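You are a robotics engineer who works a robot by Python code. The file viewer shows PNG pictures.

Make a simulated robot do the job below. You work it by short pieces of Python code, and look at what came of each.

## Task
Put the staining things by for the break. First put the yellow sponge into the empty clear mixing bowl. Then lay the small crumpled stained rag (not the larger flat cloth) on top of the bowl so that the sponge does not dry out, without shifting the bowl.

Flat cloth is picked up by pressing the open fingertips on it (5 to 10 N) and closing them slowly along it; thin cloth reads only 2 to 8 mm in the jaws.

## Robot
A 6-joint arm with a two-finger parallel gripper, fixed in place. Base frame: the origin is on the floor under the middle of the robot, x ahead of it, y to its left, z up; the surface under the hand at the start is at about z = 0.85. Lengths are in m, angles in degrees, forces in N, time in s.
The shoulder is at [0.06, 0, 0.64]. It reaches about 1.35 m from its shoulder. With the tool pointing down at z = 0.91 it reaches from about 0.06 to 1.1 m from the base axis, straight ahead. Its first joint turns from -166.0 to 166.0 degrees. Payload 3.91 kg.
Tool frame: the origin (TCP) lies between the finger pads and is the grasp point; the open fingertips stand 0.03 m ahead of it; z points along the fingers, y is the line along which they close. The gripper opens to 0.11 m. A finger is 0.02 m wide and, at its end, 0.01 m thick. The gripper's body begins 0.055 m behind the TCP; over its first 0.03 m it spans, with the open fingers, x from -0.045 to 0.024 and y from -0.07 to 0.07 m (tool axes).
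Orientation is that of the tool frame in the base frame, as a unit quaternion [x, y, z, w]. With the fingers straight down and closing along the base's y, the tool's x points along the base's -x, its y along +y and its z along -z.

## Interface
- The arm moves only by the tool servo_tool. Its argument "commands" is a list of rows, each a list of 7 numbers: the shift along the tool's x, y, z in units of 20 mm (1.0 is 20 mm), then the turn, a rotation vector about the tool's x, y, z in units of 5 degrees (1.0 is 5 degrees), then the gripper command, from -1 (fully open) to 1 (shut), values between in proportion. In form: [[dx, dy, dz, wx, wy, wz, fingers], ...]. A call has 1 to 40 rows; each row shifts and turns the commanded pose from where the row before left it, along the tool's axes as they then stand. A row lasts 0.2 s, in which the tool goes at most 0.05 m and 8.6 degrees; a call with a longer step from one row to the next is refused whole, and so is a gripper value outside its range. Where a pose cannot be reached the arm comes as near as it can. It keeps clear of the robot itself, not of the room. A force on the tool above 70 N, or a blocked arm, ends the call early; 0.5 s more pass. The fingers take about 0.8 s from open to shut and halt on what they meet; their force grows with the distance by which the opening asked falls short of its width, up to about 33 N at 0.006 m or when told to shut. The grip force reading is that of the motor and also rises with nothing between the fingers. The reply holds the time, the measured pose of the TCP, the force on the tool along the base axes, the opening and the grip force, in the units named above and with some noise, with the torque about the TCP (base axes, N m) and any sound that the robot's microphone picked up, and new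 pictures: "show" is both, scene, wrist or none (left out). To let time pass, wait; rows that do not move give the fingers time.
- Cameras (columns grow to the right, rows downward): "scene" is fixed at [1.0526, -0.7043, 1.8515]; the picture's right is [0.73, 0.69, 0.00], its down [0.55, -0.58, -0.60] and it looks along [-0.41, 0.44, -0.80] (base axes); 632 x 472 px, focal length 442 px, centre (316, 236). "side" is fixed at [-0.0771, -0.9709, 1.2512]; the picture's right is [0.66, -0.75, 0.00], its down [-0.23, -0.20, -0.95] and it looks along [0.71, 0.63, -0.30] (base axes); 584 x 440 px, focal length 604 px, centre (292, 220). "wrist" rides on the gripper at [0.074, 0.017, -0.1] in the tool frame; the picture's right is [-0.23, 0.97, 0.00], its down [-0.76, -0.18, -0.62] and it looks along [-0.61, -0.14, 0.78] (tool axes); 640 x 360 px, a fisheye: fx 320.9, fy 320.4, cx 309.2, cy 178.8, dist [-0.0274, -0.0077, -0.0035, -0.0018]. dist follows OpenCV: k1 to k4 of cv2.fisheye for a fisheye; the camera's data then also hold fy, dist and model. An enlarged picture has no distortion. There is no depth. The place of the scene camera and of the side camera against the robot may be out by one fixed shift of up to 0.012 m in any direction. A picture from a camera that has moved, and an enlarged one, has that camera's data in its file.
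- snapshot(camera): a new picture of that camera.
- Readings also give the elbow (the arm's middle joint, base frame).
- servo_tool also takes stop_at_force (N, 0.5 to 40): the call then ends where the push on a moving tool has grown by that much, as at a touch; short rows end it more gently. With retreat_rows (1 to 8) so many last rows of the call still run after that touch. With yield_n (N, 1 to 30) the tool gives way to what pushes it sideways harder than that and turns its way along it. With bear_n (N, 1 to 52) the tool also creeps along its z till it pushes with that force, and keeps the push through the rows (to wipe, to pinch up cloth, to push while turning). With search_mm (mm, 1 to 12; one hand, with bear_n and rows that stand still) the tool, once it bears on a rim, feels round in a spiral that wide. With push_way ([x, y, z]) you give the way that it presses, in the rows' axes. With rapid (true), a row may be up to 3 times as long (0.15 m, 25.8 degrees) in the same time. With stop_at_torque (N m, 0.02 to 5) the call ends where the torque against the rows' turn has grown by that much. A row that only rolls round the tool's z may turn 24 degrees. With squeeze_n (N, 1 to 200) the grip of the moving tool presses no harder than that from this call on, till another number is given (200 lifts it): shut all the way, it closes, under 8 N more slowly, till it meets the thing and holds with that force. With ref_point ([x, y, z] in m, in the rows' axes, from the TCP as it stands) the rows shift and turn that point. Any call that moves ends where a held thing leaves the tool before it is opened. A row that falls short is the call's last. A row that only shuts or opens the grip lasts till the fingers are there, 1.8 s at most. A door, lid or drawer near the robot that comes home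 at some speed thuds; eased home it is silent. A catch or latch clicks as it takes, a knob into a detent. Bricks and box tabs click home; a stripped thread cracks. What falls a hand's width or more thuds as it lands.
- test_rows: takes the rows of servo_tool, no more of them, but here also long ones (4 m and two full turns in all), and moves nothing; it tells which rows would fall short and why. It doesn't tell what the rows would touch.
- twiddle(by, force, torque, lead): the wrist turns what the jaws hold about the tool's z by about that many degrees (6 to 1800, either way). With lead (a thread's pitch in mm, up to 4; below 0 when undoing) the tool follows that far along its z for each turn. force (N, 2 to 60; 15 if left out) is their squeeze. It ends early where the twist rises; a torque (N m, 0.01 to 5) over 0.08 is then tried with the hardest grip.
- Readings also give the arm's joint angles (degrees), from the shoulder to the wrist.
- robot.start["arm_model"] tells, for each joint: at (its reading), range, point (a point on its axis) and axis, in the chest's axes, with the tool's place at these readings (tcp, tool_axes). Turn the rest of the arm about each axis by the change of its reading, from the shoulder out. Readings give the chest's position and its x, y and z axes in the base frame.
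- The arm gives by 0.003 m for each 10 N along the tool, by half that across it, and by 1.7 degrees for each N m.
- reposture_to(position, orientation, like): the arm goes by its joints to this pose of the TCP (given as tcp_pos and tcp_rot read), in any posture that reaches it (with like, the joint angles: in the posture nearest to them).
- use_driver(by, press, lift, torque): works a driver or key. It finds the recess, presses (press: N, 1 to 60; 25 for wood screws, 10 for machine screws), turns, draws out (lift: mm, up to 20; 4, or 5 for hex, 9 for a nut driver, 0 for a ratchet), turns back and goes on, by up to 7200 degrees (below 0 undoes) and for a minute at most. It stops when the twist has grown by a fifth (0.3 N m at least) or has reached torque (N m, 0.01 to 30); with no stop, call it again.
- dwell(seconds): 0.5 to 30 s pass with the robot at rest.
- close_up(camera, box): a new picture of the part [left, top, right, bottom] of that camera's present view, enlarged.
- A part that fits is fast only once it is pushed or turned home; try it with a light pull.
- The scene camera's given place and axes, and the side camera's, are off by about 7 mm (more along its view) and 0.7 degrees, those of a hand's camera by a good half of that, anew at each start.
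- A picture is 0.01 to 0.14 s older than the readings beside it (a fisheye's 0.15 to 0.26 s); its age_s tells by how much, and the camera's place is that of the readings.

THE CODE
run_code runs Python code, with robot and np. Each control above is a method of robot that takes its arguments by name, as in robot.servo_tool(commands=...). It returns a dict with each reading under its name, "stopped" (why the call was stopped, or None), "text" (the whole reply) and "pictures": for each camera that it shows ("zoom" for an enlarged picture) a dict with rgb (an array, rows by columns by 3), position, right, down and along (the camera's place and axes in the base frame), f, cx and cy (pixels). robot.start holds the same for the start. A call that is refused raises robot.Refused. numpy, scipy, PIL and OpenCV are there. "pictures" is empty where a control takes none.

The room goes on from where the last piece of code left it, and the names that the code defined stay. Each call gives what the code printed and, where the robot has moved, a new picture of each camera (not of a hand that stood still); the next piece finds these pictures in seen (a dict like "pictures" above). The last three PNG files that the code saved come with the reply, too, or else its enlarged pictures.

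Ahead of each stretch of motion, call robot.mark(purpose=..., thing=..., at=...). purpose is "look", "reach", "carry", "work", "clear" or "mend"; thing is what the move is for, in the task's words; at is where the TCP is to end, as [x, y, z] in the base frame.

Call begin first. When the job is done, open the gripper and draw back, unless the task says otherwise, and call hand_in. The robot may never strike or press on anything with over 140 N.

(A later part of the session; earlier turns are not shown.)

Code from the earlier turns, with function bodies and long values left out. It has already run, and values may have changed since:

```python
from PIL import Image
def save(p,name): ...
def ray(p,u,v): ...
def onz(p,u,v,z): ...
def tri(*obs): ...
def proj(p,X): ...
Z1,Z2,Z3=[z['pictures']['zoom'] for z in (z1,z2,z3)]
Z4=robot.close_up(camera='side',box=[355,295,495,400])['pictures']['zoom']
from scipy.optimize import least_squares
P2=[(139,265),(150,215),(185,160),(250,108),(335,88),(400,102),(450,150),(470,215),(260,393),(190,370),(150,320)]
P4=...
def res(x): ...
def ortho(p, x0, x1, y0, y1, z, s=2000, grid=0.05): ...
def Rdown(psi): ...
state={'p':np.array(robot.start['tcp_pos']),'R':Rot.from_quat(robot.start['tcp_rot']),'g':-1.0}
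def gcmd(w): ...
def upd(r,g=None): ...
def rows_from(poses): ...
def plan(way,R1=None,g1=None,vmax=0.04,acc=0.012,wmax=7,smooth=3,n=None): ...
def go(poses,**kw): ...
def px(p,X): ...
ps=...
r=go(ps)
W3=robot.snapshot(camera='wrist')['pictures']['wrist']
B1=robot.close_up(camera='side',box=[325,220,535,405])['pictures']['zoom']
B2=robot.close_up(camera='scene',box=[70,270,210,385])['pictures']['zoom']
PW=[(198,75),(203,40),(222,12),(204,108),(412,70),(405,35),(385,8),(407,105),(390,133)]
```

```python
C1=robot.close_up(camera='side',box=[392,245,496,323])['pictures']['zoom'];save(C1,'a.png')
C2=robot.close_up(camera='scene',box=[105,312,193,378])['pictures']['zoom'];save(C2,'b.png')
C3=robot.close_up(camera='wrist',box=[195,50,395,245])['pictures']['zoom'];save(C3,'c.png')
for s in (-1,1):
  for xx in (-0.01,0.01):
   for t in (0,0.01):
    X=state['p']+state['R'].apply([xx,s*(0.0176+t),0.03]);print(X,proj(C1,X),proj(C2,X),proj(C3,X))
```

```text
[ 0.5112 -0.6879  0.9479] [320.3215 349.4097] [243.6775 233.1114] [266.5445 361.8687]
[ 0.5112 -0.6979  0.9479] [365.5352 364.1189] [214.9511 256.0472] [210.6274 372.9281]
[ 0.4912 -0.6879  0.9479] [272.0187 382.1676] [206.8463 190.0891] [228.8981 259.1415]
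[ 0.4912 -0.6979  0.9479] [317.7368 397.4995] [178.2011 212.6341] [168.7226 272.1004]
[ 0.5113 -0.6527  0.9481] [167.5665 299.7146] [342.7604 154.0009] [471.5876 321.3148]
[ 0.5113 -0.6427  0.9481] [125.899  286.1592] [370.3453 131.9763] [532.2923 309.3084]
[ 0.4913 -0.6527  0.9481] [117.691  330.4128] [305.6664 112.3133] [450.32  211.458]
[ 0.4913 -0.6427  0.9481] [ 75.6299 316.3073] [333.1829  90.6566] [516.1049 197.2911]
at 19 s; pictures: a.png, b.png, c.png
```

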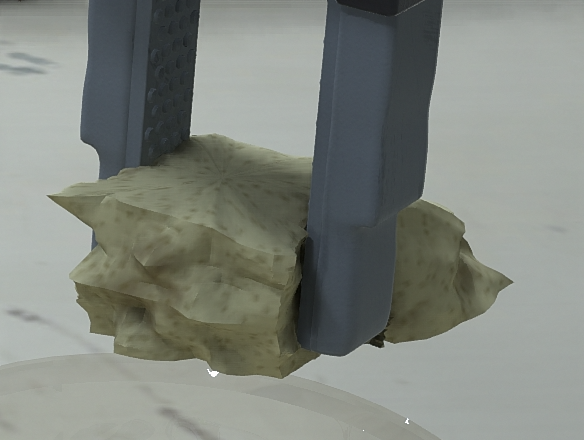

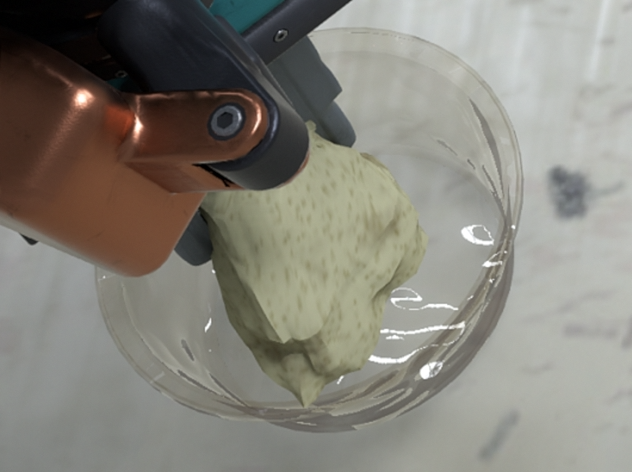

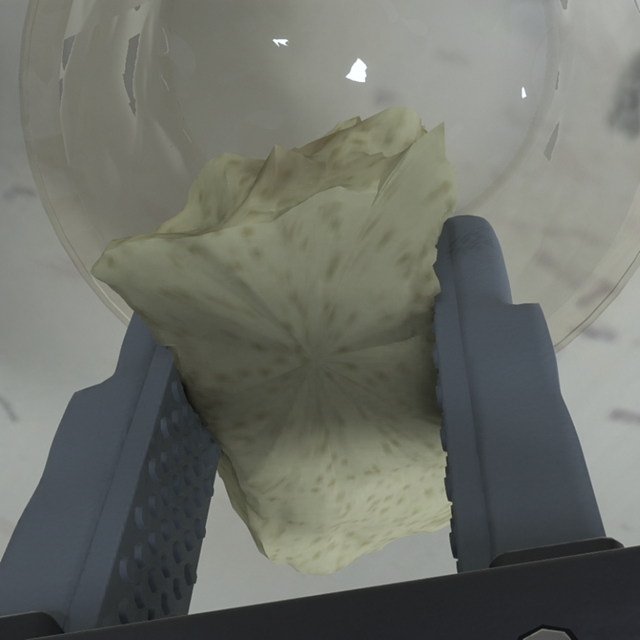

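```python
def cside(p): q=dict(p);q['position']=p['position']-0.0044*p['right']+0.0073*p['down'];return q
def cscene(p): q=dict(p);q['position']=p['position']+0.0048*p['right']-0.0027*p['down'];return q
c1,c2=cside(C1),cscene(C2)
print('tip',tri((c1,513,282),(c2,305,407)))
print('topfar',tri((c1,465,225),(c2,283,342)),tri((c1,465,225),(c2,283,342),(C3,305,573)))
print('c1',tri((c1,47,196),(C3,443,123)))
print('c2',tri((c1,292,265),(C3,92,271)))
print('centre',tri((c1,220,178),(C3,312,362)))
print('low',tri((c1,115,354),(C3,358,117)),tri((c1,70,277),(C3,410,110)))
for z in (0.945,0.955,0.965): print(z,[onz(c2,u,v,z) for u,v in [(427,240),(418,215),(380,345),(340,377),(305,407),(235,325)]])
def res(x):
    return [np.linalg.norm(onz(p,u,v,x[2])[:2]-x[:2])-x[3] for p,P in((cscene(Z2),P2),(cside(Z4),P4),(W3,PW)) for u,v in P]
r_=least_squares(res,[0.5,-0.67,0.92,0.07]);print(r_.x,np.abs(r_.fun).max())
for z in(0.845,0.85,0.855):
    r2=least_squares(lambda x:[np.linalg.norm(onz(cside(Z4),u,v,z)[:2]-x[:2])-x[2] for u,v in [(120,362),(200,413),(320,429),(420,405),(455,365)]],[0.5,-0.67,0.05]);print(z,r2.x)
print('mark',tri((cscene(Z2),507,215),(cside(Z4),133,221),(W3,396,71)),tri((cscene(Z2),494,454),(cside(Z4),441,198)))
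```

```text
tip (array([ 0.5667, -0.7003,  0.9395]), [0.0005, 0.0005])
topfar (array([ 0.5538, -0.6938,  0.9551]), [0.0003, 0.0003]) (array([ 0.5544, -0.6935,  0.9554]), [0.0005, 0.0007, 0.0008])
c1 (array([ 0.4644, -0.6489,  0.9782]), [0.0029, 0.0029])
c2 (array([ 0.4745, -0.696 ,  0.9746]), [0.0019, 0.0019])
centre (array([ 0.4899, -0.6715,  0.9809]), [0.002, 0.002])
low (array([ 0.4735, -0.661 ,  0.9445]), [0.0027, 0.0027]) (array([ 0.4685, -0.6528,  0.9605]), [0.0029, 0.0029])
0.945 [array([ 0.5526, -0.6461,  0.945 ]), array([ 0.5439, -0.6433,  0.945 ]), array([ 0.5699, -0.6748,  0.945 ]), array([ 0.5696, -0.6885,  0.945 ]), array([ 0.5698, -0.7007,  0.945 ]), array([ 0.5334, -0.7009,  0.945 ])]
0.955 [array([ 0.5581, -0.6466,  0.955 ]), array([ 0.5495, -0.6439,  0.955 ]), array([ 0.5753, -0.6751,  0.955 ]), array([ 0.5749, -0.6887,  0.955 ]), array([ 0.5751, -0.7007,  0.955 ]), array([ 0.5392, -0.7009,  0.955 ])]
0.965 [array([ 0.5636, -0.6472,  0.965 ]), array([ 0.5551, -0.6445,  0.965 ]), array([ 0.5806, -0.6754,  0.965 ]), array([ 0.5802, -0.6888,  0.965 ]), array([ 0.5805, -0.7007,  0.965 ]), array([ 0.5449, -0.7009,  0.965 ])]
[ 0.4947 -0.6659  0.9051  0.0654] 0.004902865976093081
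0.845 [ 0.5028 -0.6586  0.051 ]
0.85 [ 0.4955 -0.6625  0.0503]
0.855 [ 0.4881 -0.6664  0.0497]
mark (array([ 0.5194, -0.5998,  0.8494]), [0.0026, 0.0014, 0.0036]) (array([ 0.6003, -0.6628,  0.8482]), [0.0009, 0.0009])
at 19 s; pictures: none, as the robot has not moved
```

```python
robot.mark(purpose='carry',thing='yellow sponge',at=[0.479,-0.665,0.893])
ps=plan([[0.479,-0.665,0.965],[0.479,-0.665,0.945],[0.479,-0.665,0.912]],Rdown(0),1,vmax=0.009,acc=0.004)
r=go(ps)
B1=robot.close_up(camera='side',box=[355,295,495,400])['pictures']['zoom'];save(B1,'b.png')
B2=robot.close_up(camera='scene',box=[95,300,205,385])['pictures']['zoom'];save(B2,'c.png')
```

```text
{'stopped': None, 'clock': 21.2, 'tcp_pos': [0.4787, -0.662, 0.9119], 'tcp_rot': [0.001, 1.0, 0.0, 0.001], 'ft_force': [-0.5, -0.4, -0.7], 'gripper_width': 0.0352, 'grip_force': 5.9, 'joint angles': [57.8, 18.7, 0.0, 82.9, 0.1, 78.1, -57.7]}
at 21 s; pictures: scene, wrist, side, b.png, c.png
```

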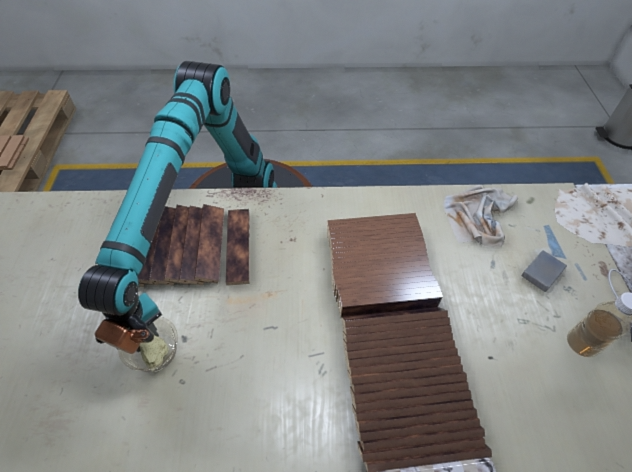

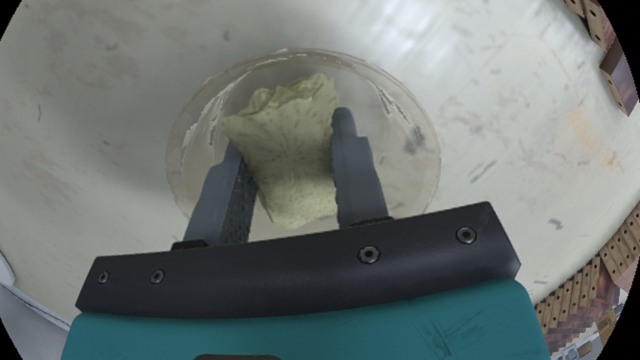

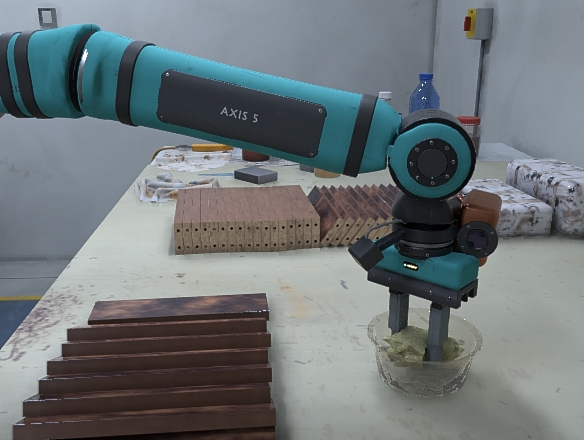

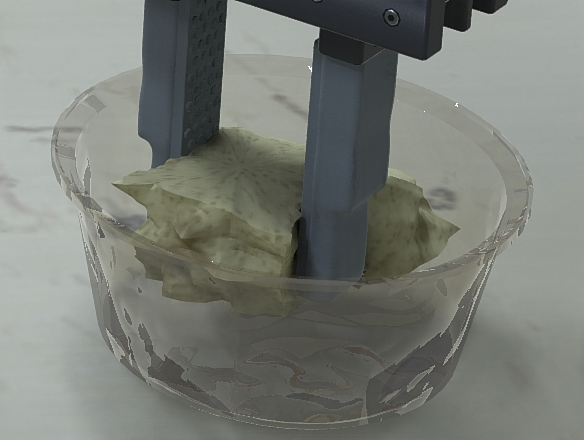

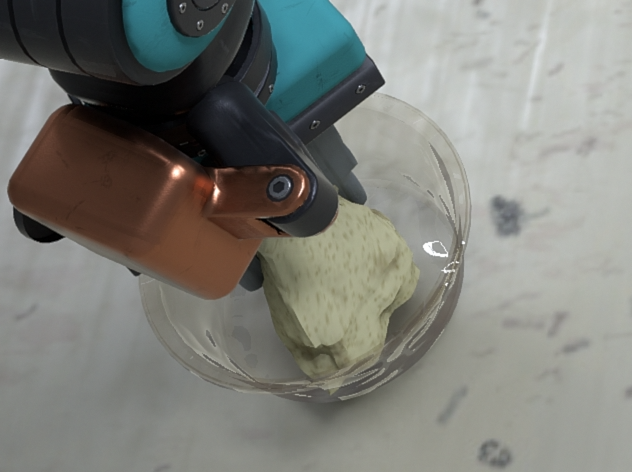

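```python
W4=seen['wrist']
ps=plan([[0.479,-0.6645,0.890]],None,1,vmax=0.005,acc=0.003)
r=go(ps,stop_at_force=2.5)
B1=robot.close_up(camera='side',box=[355,295,495,400])['pictures']['zoom'];save(B1,'b.png')
B2=robot.close_up(camera='scene',box=[95,300,205,385])['pictures']['zoom'];save(B2,'c.png')
W5=robot.snapshot(camera='wrist')['pictures']['wrist']
Image.fromarray(ortho(W5,0.39,0.61,-0.78,-0.56,0.902,s=3000,grid=0.02)).save('a.png')
```

```text
{'stopped': None, 'clock': 23.0, 'tcp_pos': [0.4784, -0.6655, 0.8905], 'tcp_rot': [0.001, 1.0, 0.0, 0.001], 'ft_force': [0.1, -0.1, -0.2], 'gripper_width': 0.0352, 'grip_force': 5.2, 'joint angles': [57.9, 19.3, 0.0, 84.5, 0.1, 75.9, -57.9]}
at 23 s; pictures: scene, wrist, side, b.png, c.png, a.png
```

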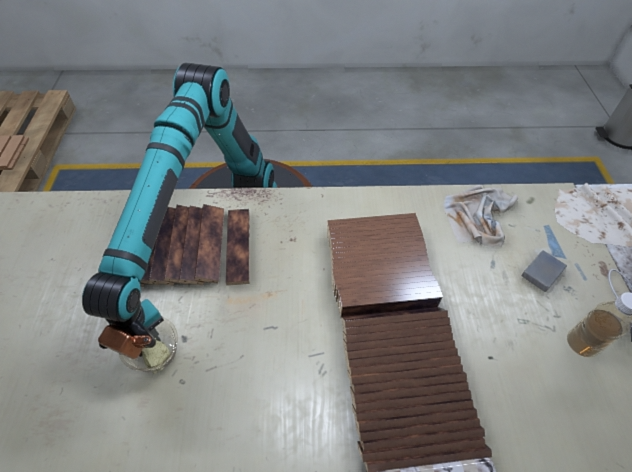

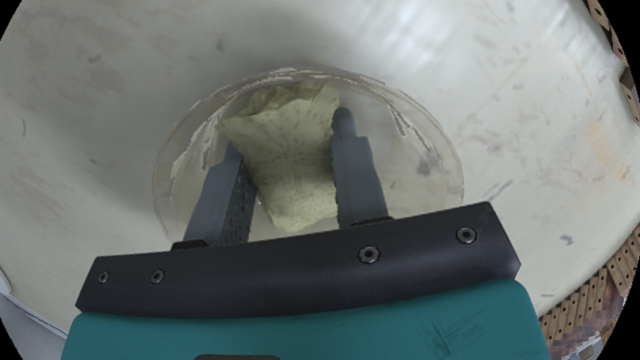

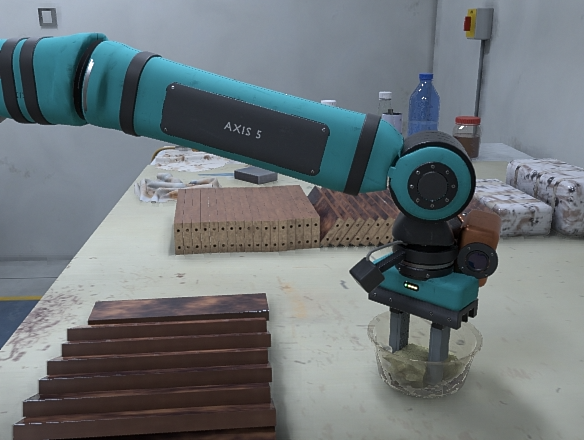

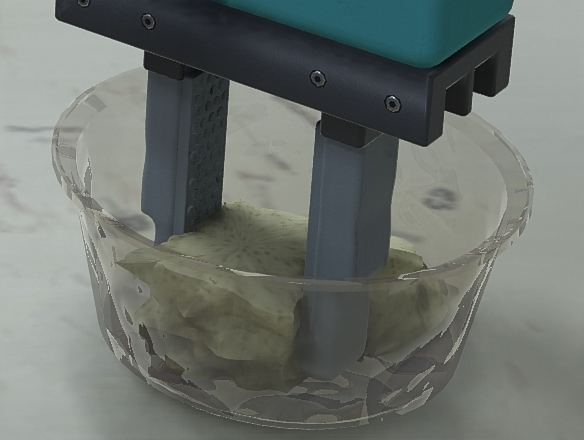

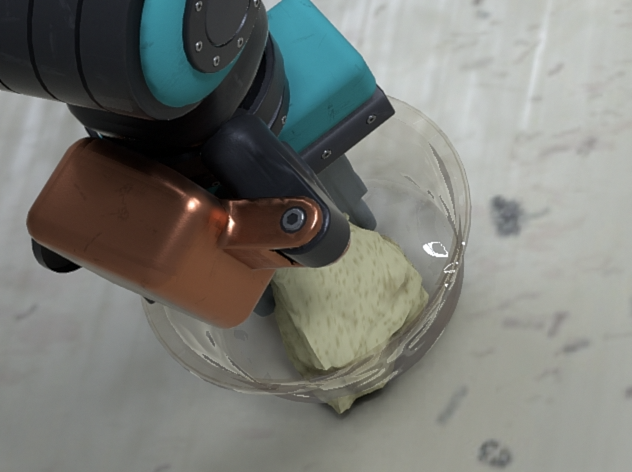

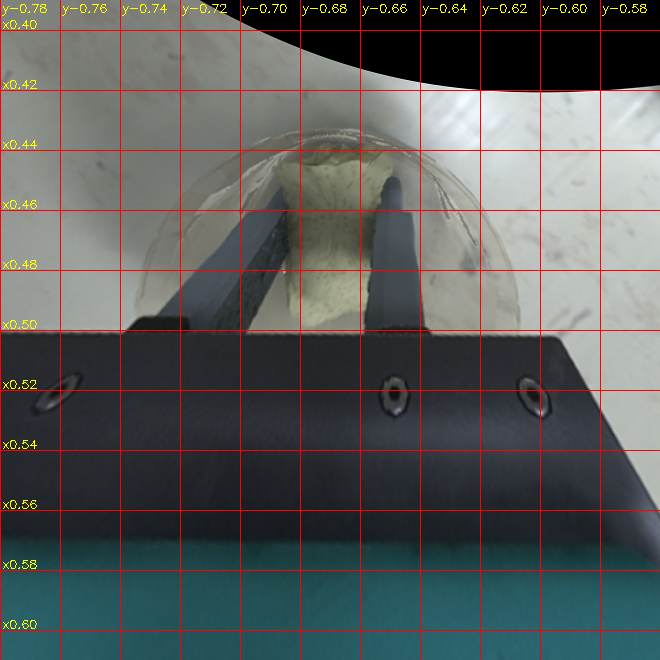

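```python
robot.mark(purpose='clear',thing='yellow sponge',at=[0.481,-0.668,0.99])
p=state['p'];R=state['R']
r=go([(p+[0,-0.001,0],R,gcmd(0.046)),(p+[0,-0.002,0.0005],R,gcmd(0.057))])
B1=robot.close_up(camera='side',box=[355,295,495,400])['pictures']['zoom'];save(B1,'b.png')
B2=robot.close_up(camera='scene',box=[95,300,205,385])['pictures']['zoom'];save(B2,'c.png')
G1=robot.close_up(camera='scene',box=[432,175,532,250])['pictures']['zoom'];save(G1,'a.png')
```

```text
{'stopped': None, 'clock': 24.0, 'tcp_pos': [0.4798, -0.6672, 0.8898], 'tcp_rot': [0.001, 1.0, 0.002, 0.0], 'ft_force': [-0.5, 0.0, 0.1], 'gripper_width': 0.0573, 'grip_force': 0.4, 'joint angles': [57.9, 19.5, 0.0, 84.1, 0.1, 76.3, -57.9]}
at 24 s; pictures: scene, wrist, side, b.png, c.png, a.png
```

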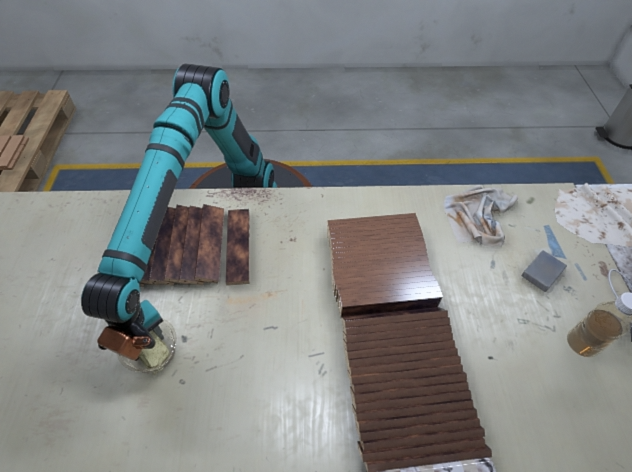

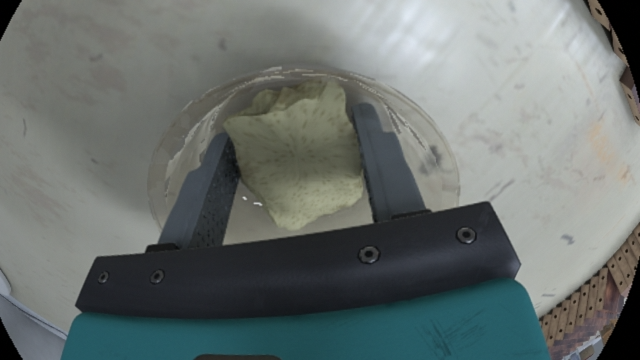

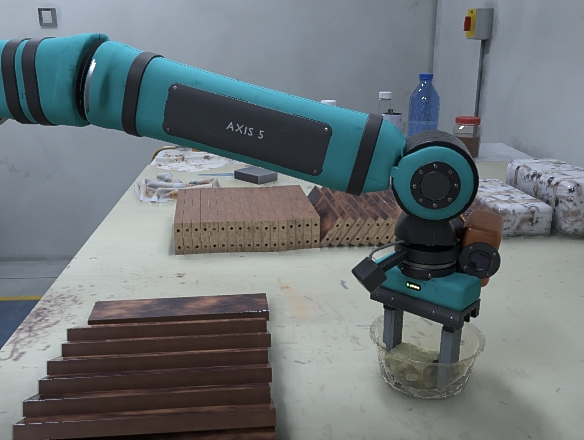

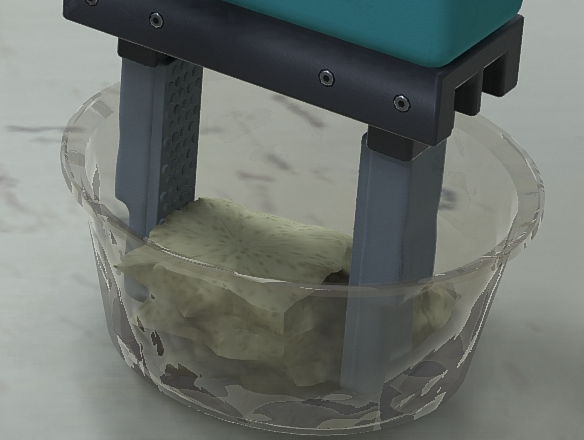

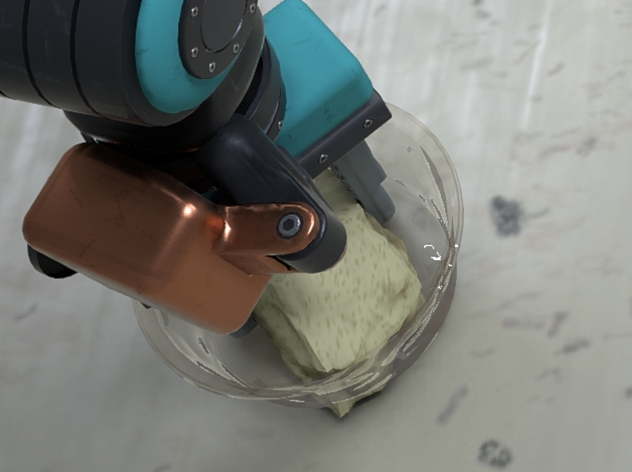

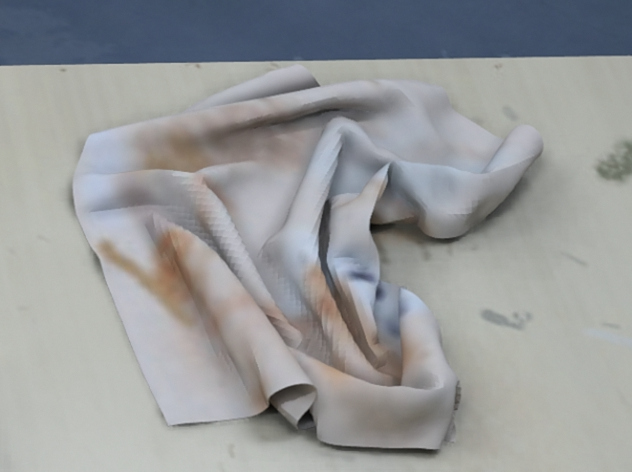

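```python
ps=plan([[0.4805,-0.6672,0.965]],Rdown(0),gcmd(0.057),vmax=0.016,acc=0.005)
r=go(ps)
B1=robot.close_up(camera='side',box=[355,295,495,400])['pictures']['zoom'];save(B1,'b.png')
B2=robot.close_up(camera='scene',box=[95,300,205,385])['pictures']['zoom'];save(B2,'c.png')
G2=robot.close_up(camera='side',box=[128,150,228,225])['pictures']['zoom'];save(G2,'a.png')
for z in (1.2,1.25,1.3):
  print(robot.test_rows(commands=rows_from([(np.array([0.77,0.25,z]),Rdown(57),-1),(np.array([0.72,0.1,z]),Rdown(40),-1),(np.array([0.65,-0.15,z]),Rdown(20),-1),(np.array([0.58,-0.4,z]),Rdown(0),-1),(np.array([0.53,-0.56,z]),Rdown(-20),-1)]))['text'])
```

```text
{'stopped': None, 'clock': 26.1, 'tcp_pos': [0.479, -0.6664, 0.9654], 'tcp_rot': [0.001, 1.0, 0.001, 0.001], 'ft_force': [0.3, 0.3, -0.4], 'gripper_width': 0.0573, 'grip_force': 0.4, 'joint angles': [57.9, 18.8, 0.0, 77.3, 0.1, 83.8, -57.9]}
every row is in reach
would fall short: row 1 (row 1: joint 5 at its end (1 is at the shoulder); short by 0.011 m and 1.0 degrees; another posture of the arm reaches the last pose)
would fall short: row 1, 2, 3, 4, 5 (row 1: joint 5 at its end (1 is at the shoulder); short by 0.098 m and 6.0 degrees; no clear posture reaches the last pose from here; it does with the tool turned by [-10.0, -28.0, 0.0] degrees about the base axes)
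at 26 s; pictures: scene, wrist, side, b.png, c.png, a.png
```

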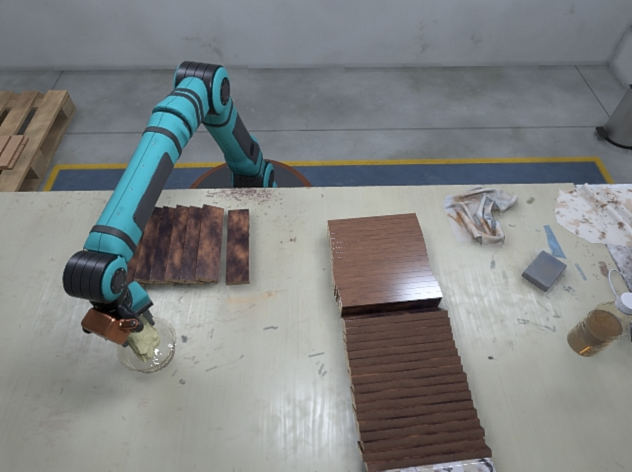

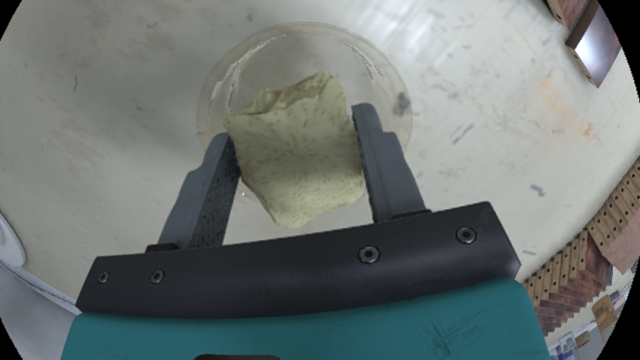

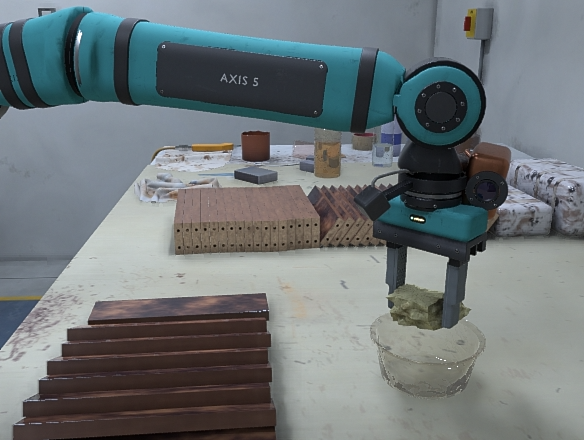

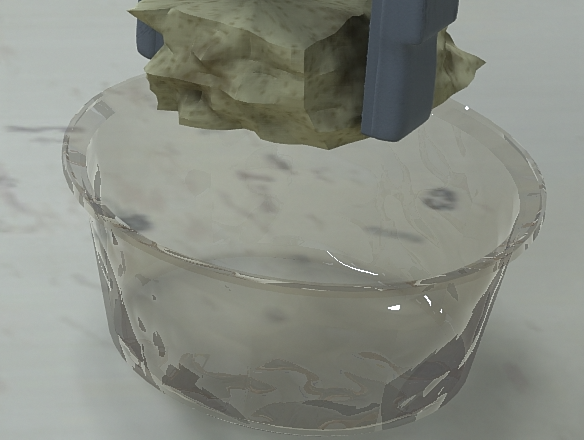

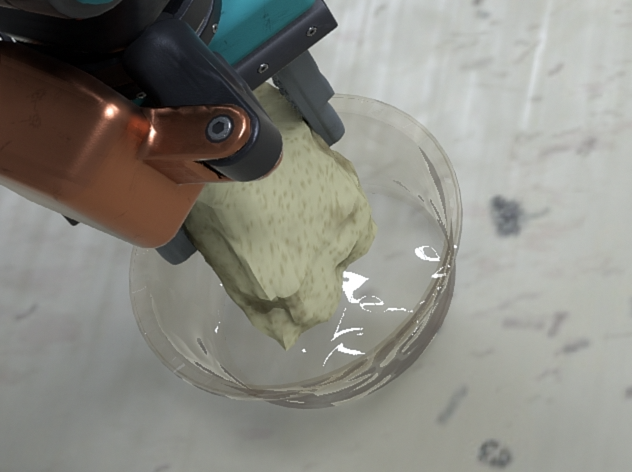

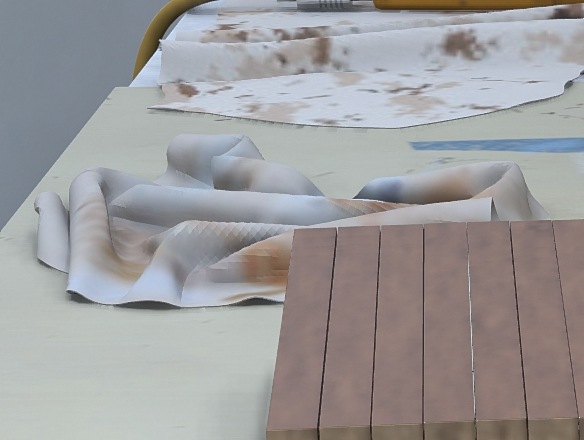

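```python
W6=robot.snapshot(camera='wrist')['pictures']['wrist']
W6z=robot.close_up(camera='wrist',box=[160,10,440,250])['pictures']['zoom'];save(W6z,'a.png')
D1=robot.close_up(camera='side',box=[345,235,515,363])['pictures']['zoom'];save(D1,'b.png')
# hand camera in the tool frame, its sideways offset from the fingers' symmetry
Ri=state['R'].inv()
T=dict(W6);T['position']=Ri.apply(W6['position']-state['p'])
for k in('right','down','along'):T[k]=Ri.apply(W6[k])
obs=[(0.0352,(368,137),(210,167)),(0.0573,(395,133),(187,172)),(0.0821,(425,126),(164,180)),(0.11,(457,122),(142,184))]
def rs(x):
    o=[]
    for w,a,b in obs:
        o+=list(proj(T,[x[0]+x[4]*w/2,x[1]+w/2+x[3],x[2]])-a)+list(proj(T,[x[0]-x[4]*w/2,x[1]-w/2-x[3],x[2]])-b)
    return o
q=least_squares(rs,[0.01,0,0,0.015,0]);print(T['position'],q.x,q.fun)
```

```text
[ 0.0728  0.0162 -0.1003] [ 0.0071 -0.0093  0.0043  0.0154 -0.0018] [-0.7495 -0.0557 -0.748   1.3935  0.0606 -0.9821  0.319   1.2003  0.2789
  0.8724  0.7612 -1.7298  0.3884 -0.3473 -0.0655 -0.4624]
at 26 s; pictures: a.png, b.png
```

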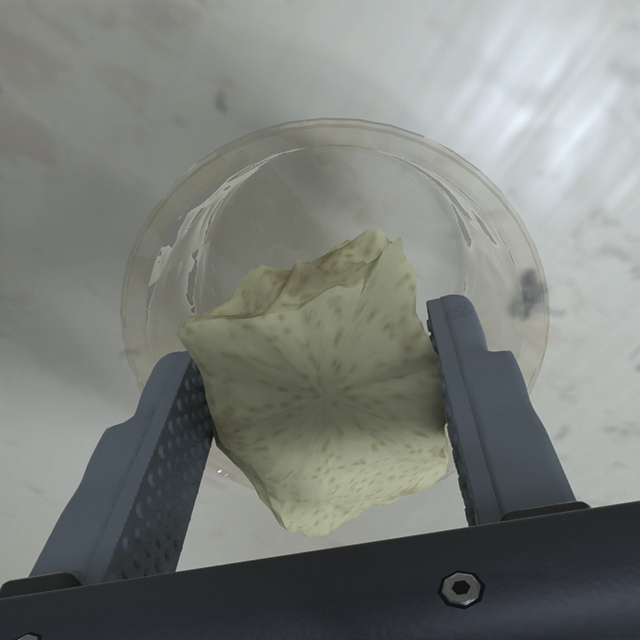

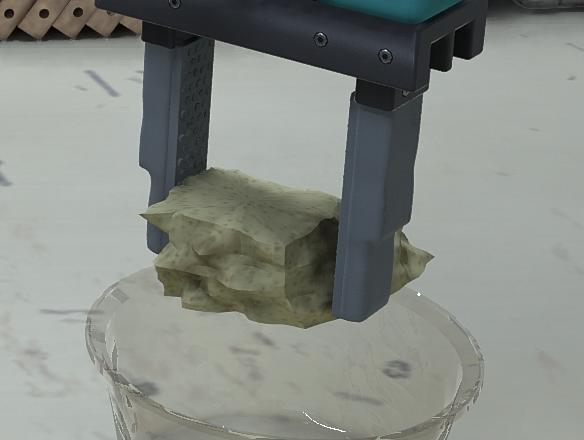

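```python
def cwrist(p,R=None):
    q=dict(p);q['position']=p['position']+(R or state['R']).apply([0.001,0.0075,0]);return q
PW6=[(121,310),(130,250),(165,190),(230,140),(320,118),(410,130),(480,170),(530,235),(549,310),(540,370),(128,385)]
P2b=[(130,270),(141,220),(462,220),(443,155),(393,108),(345,95),(182,376),(143,326),(253,399)]
P4b=[(62,155),(90,100),(482,110),(537,170),(545,205),(512,257),(432,286),(352,291),(262,284),(162,256),(91,213)]
for nm,p,P in(('wrist',cwrist(W6z),PW6),('scene',cscene(B2),P2b),('side',cside(B1),P4b)):
  for z in (0.898,0.902,0.906):
    r2=least_squares(lambda x:[np.linalg.norm(onz(p,u,v,z)[:2]-x[:2])-x[2] for u,v in P],[0.5,-0.67,0.07]);print(nm,z,r2.x,np.abs(r2.fun).max().round(4))
for s in (-1,1):
  for xx in (-0.01,0.01):
    X=state['p']+state['R'].apply([xx,s*(0.0287+0.01),0.03]);print(X,proj(cside(B1),X),proj(cscene(B2),X),proj(cwrist(W6z),X))
```

```text
wrist 0.898 [ 0.4997 -0.6682  0.0676] 0.0016
wrist 0.902 [ 0.4974 -0.6676  0.066 ] 0.0016
wrist 0.906 [ 0.4952 -0.667   0.0643] 0.0015
scene 0.898 [ 0.4922 -0.6684  0.0659] 0.0013
scene 0.902 [ 0.4945 -0.6685  0.0656] 0.0012
scene 0.906 [ 0.4969 -0.6687  0.0653] 0.0012
side 0.898 [ 0.5053 -0.6615  0.0681] 0.0021
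side 0.902 [ 0.4985 -0.6651  0.0673] 0.0021
side 0.906 [ 0.4917 -0.6686  0.0665] 0.0021
[ 0.489  -0.7051  0.9353] [424.0702 113.364 ] [182.9727 260.554 ] [189.6157 419.5817]
[ 0.469  -0.705   0.9353] [387.5985 140.1849] [155.3944 227.525 ] [158.8147 356.419 ]
[ 0.4891 -0.6277  0.9355] [173.6804  28.8658] [349.5626 129.2689] [479.1432 363.061 ]
[ 0.4691 -0.6276  0.9355] [134.6888  52.101 ] [321.5292  98.4195] [471.1828 289.9993]
at 26 s; pictures: none, as the robot has not moved
```

```python
robot.mark(purpose='mend',thing='yellow sponge',at=[0.480,-0.6672,0.906])
ps=plan([[0.480,-0.6672,0.906]],Rdown(0),gcmd(0.057),vmax=0.012,acc=0.004)
ps.append((ps[-1][0],ps[-1][1],gcmd(0.057)))
ps.append((ps[-1][0],ps[-1][1],gcmd(0.068)))
r=go(ps)
B1=robot.close_up(camera='side',box=[355,295,495,400])['pictures']['zoom'];save(B1,'b.png')
B2=robot.close_up(camera='scene',box=[95,300,205,385])['pictures']['zoom'];save(B2,'c.png')
W7z=robot.close_up(camera='wrist',box=[160,10,440,250])['pictures']['zoom'];save(W7z,'a.png')
```

```text
{'stopped': None, 'clock': 28.4, 'tcp_pos': [0.4803, -0.6679, 0.9069], 'tcp_rot': [-0.003, 1.0, -0.002, -0.002], 'ft_force': [0.1, -1.0, 0.2], 'gripper_width': 0.0685, 'grip_force': 0.0, 'joint angles': [57.8, 19.3, 0.0, 82.7, -0.3, 77.7, -58.1]}
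at 28 s; pictures: scene, wrist, side, b.png, c.png, a.png
```

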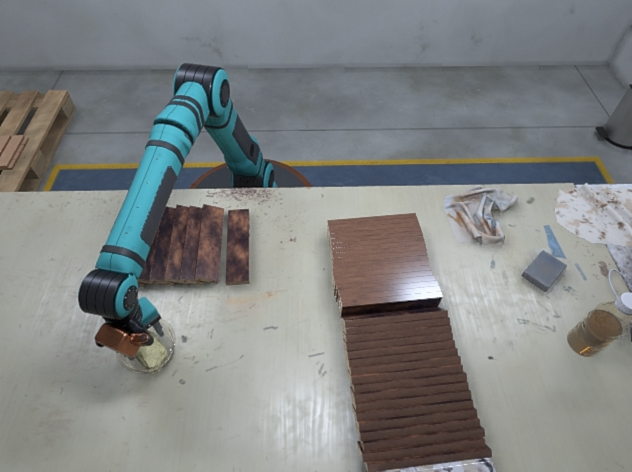

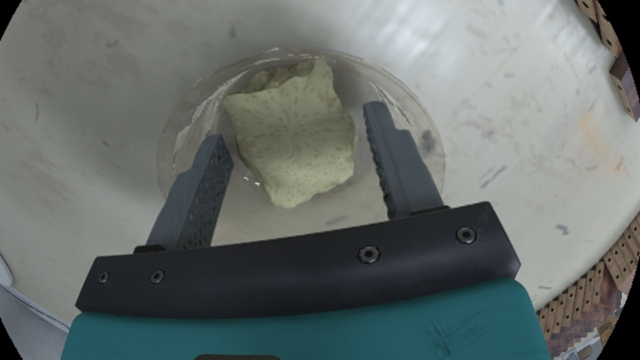

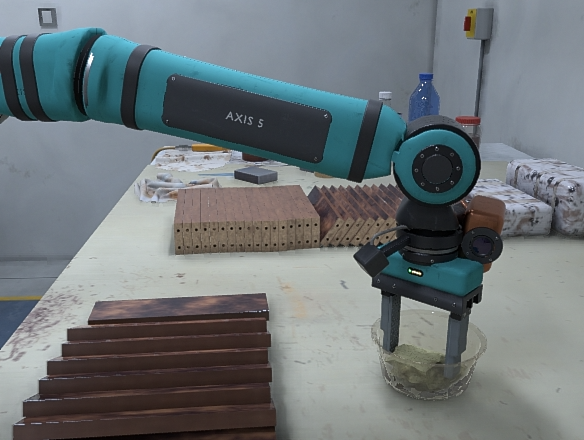

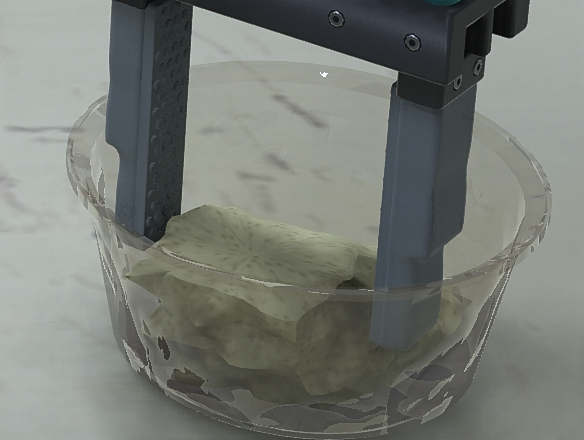

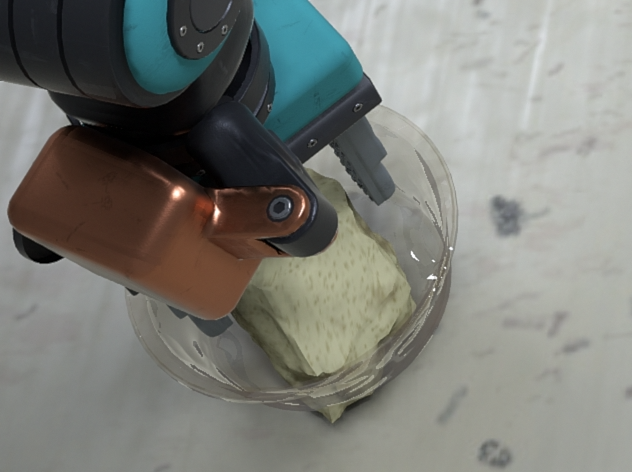

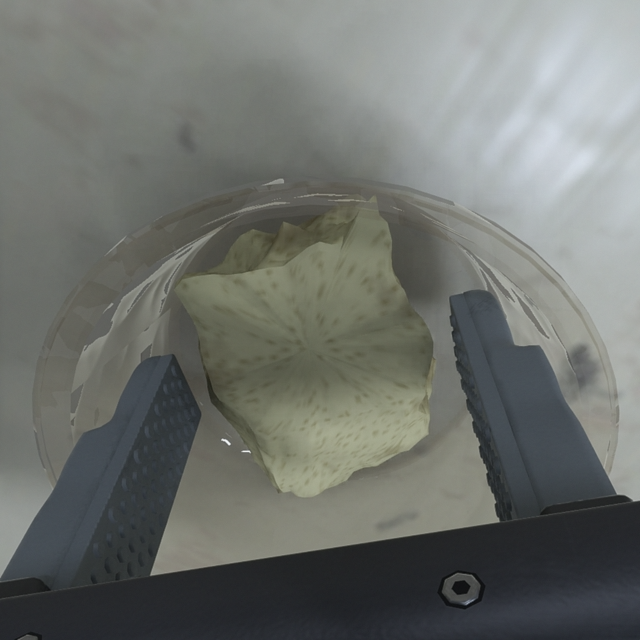

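```python
robot.mark(purpose='clear',thing='yellow sponge',at=[0.486,-0.664,0.97])
r=go(plan([[0.483,-0.667,0.94],[0.486,-0.664,0.97]],Rdown(0),None,vmax=0.018,acc=0.006))
B1=robot.close_up(camera='side',box=[355,295,495,400])['pictures']['zoom'];save(B1,'b.png')
B2=robot.close_up(camera='scene',box=[95,300,205,385])['pictures']['zoom'];save(B2,'c.png')
```

```text
{'stopped': None, 'clock': 30.3, 'tcp_pos': [0.486, -0.664, 0.9704], 'tcp_rot': [0.002, 1.0, 0.001, 0.001], 'ft_force': [0.1, -0.9, 0.9], 'gripper_width': 0.0685, 'grip_force': 0.1, 'joint angles': [57.4, 18.8, 0.0, 76.8, 0.2, 84.2, -57.3]}
at 30 s; pictures: scene, wrist, side, b.png, c.png
```

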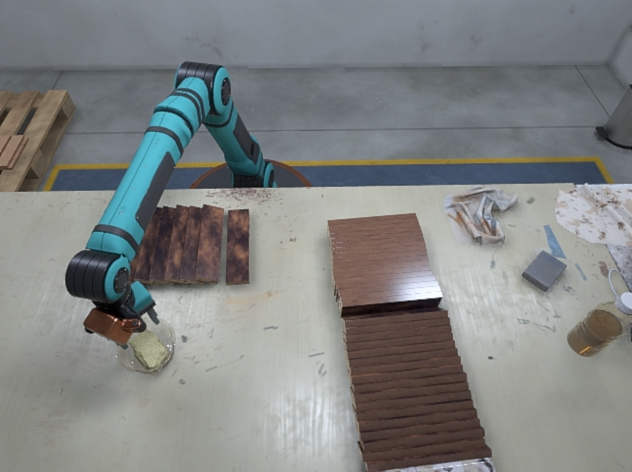

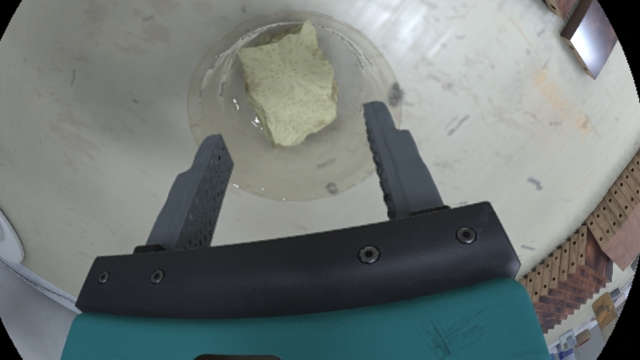

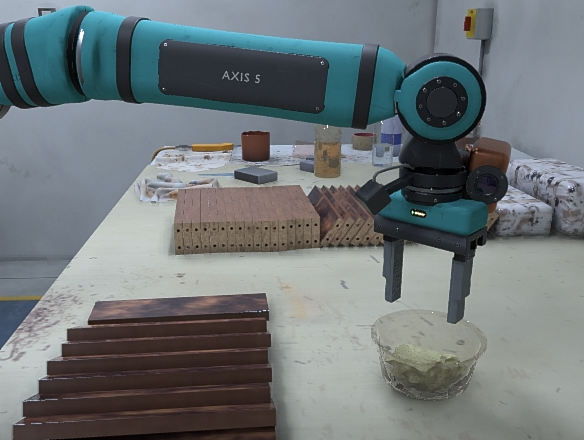

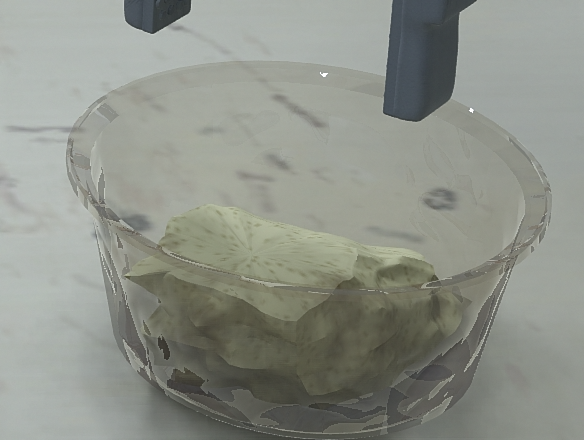

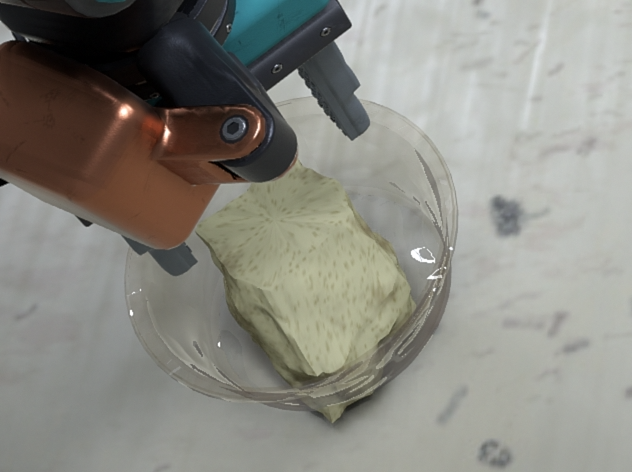

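```python
Wb=cwrist(seen['wrist']);Bs,Bc=B1,B2
robot.mark(purpose='reach',thing='small crumpled stained rag',at=[0.78,0.245,0.885])
ps=plan([[0.51,-0.61,1.04],[0.73,0.10,1.06],[0.765,0.205,1.02]],Rdown(57),gcmd(0.06),vmax=0.045,acc=0.012)
r=go(ps)
W8=cwrist(robot.snapshot(camera='wrist')['pictures']['wrist'])
Image.fromarray(ortho(W8,0.68,0.98,0.05,0.40,0.865,s=2500)).save('a.png')
W8z=robot.close_up(camera='wrist',box=[130,0,450,220])['pictures']['zoom'];save(W8z,'b.png');W8z=cwrist(W8z)
Image.fromarray(ortho(G1,0.68,0.98,0.05,0.40,0.865,s=2500)).save('c.png')
```

```text
{'stopped': None, 'clock': 36.5, 'tcp_pos': [0.7619, 0.2053, 1.0138], 'tcp_rot': [-0.477, 0.879, -0.004, -0.002], 'ft_force': [-0.2, -0.2, -0.5], 'gripper_width': 0.0596, 'grip_force': 0.0, 'joint angles': [-16.5, 12.9, 0.0, 80.3, -0.5, 86.6, -40.5]}
at 36 s; pictures: scene, wrist, side, a.png, b.png, c.png
```

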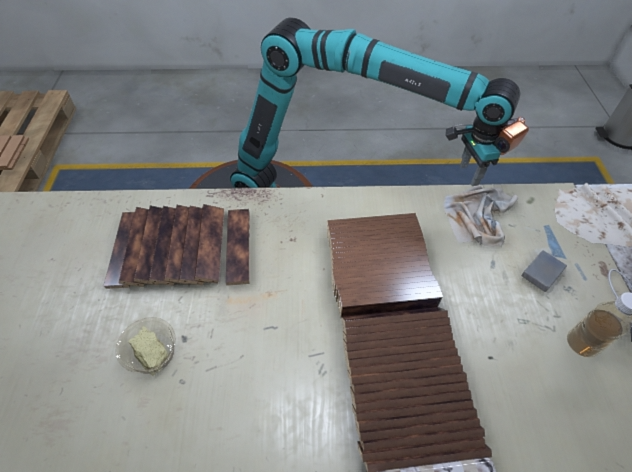

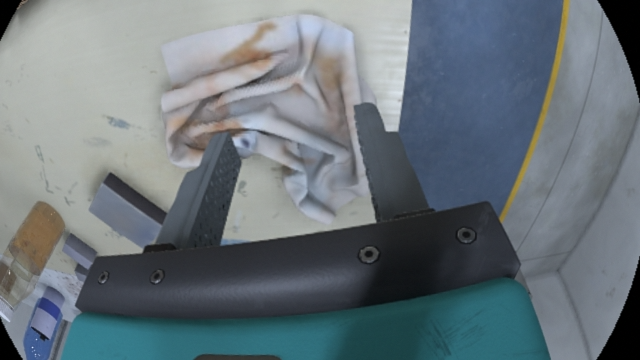

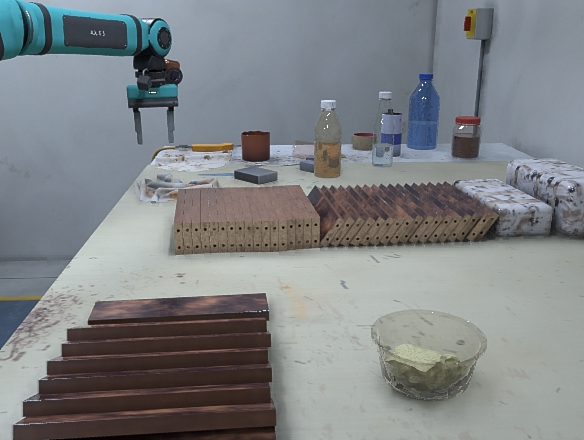

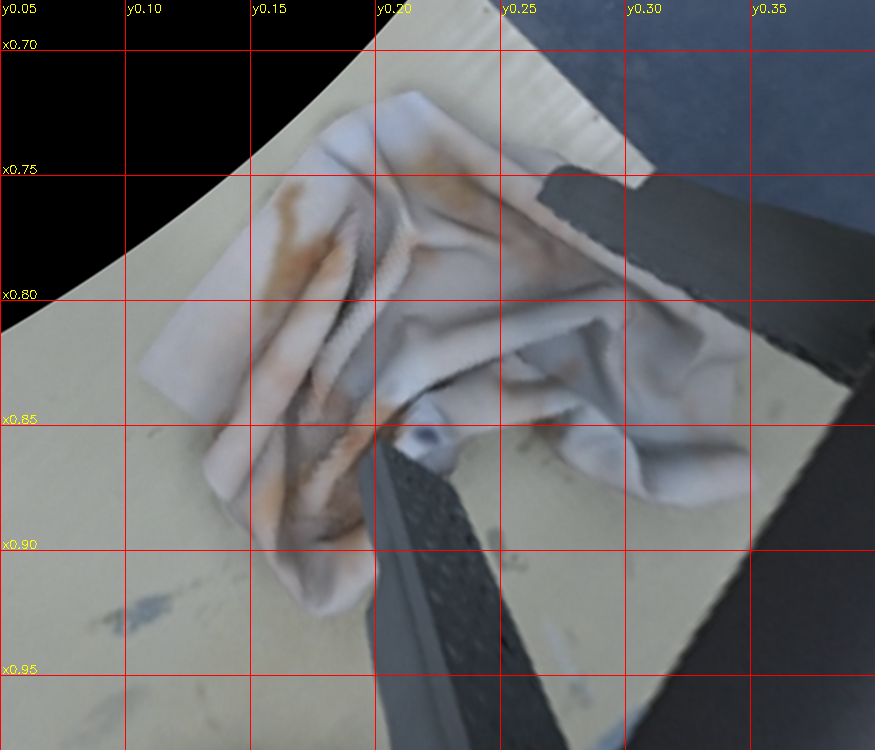

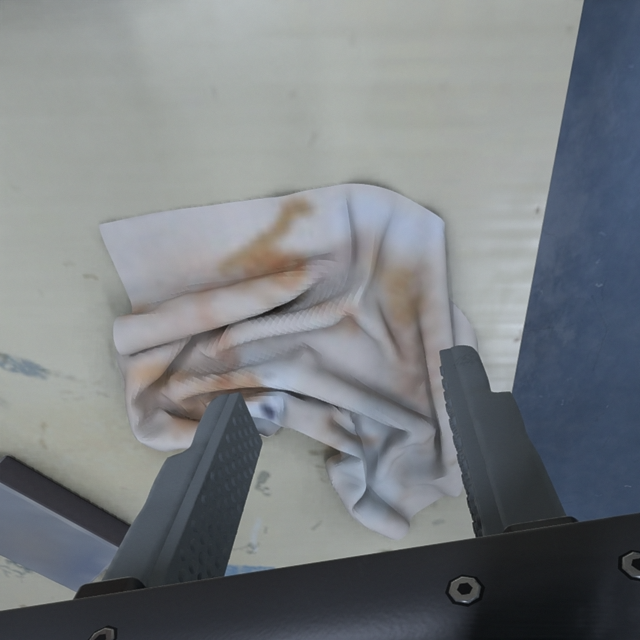

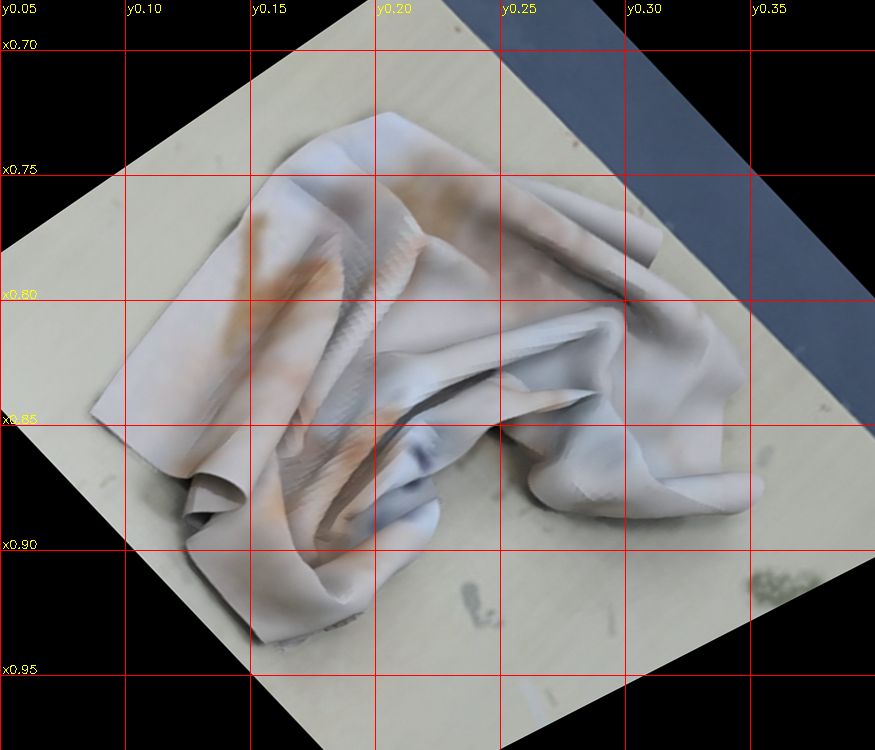

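```python
robot.mark(purpose='reach',thing='small crumpled stained rag',at=[0.781,0.279,0.883])
r=go(plan([[0.781,0.279,0.965],[0.781,0.279,0.915]],Rdown(57),gcmd(0.042),vmax=0.025,acc=0.008))
r=go(plan([[0.781,0.279,0.882]],Rdown(57),None,vmax=0.005,acc=0.004),stop_at_force=5)
G3=robot.close_up(camera='side',box=[118,145,228,225])['pictures']['zoom'];save(G3,'a.png')
G4=robot.close_up(camera='scene',box=[432,165,542,250])['pictures']['zoom'];save(G4,'b.png')
```

```text
{'stopped': None, 'clock': 38.8, 'tcp_pos': [0.7803, 0.2802, 0.9164], 'tcp_rot': [-0.478, 0.878, 0.003, 0.001], 'ft_force': [-0.2, -0.2, 0.1], 'gripper_width': 0.0417, 'grip_force': 0.0, 'joint angles': [-21.1, 17.6, 0.0, 84.1, 0.5, 78.1, -36.3]}
{'stopped': None, 'clock': 40.9, 'tcp_pos': [0.7804, 0.2774, 0.8821], 'tcp_rot': [-0.48, 0.877, -0.001, 0.0], 'ft_force': [-0.7, -0.4, 1.5], 'gripper_width': 0.0417, 'grip_force': 0.0, 'joint angles': [-21.1, 18.0, 0.0, 87.1, -0.1, 74.5, -36.1]}
at 41 s; pictures: scene, wrist, side, a.png, b.png
```

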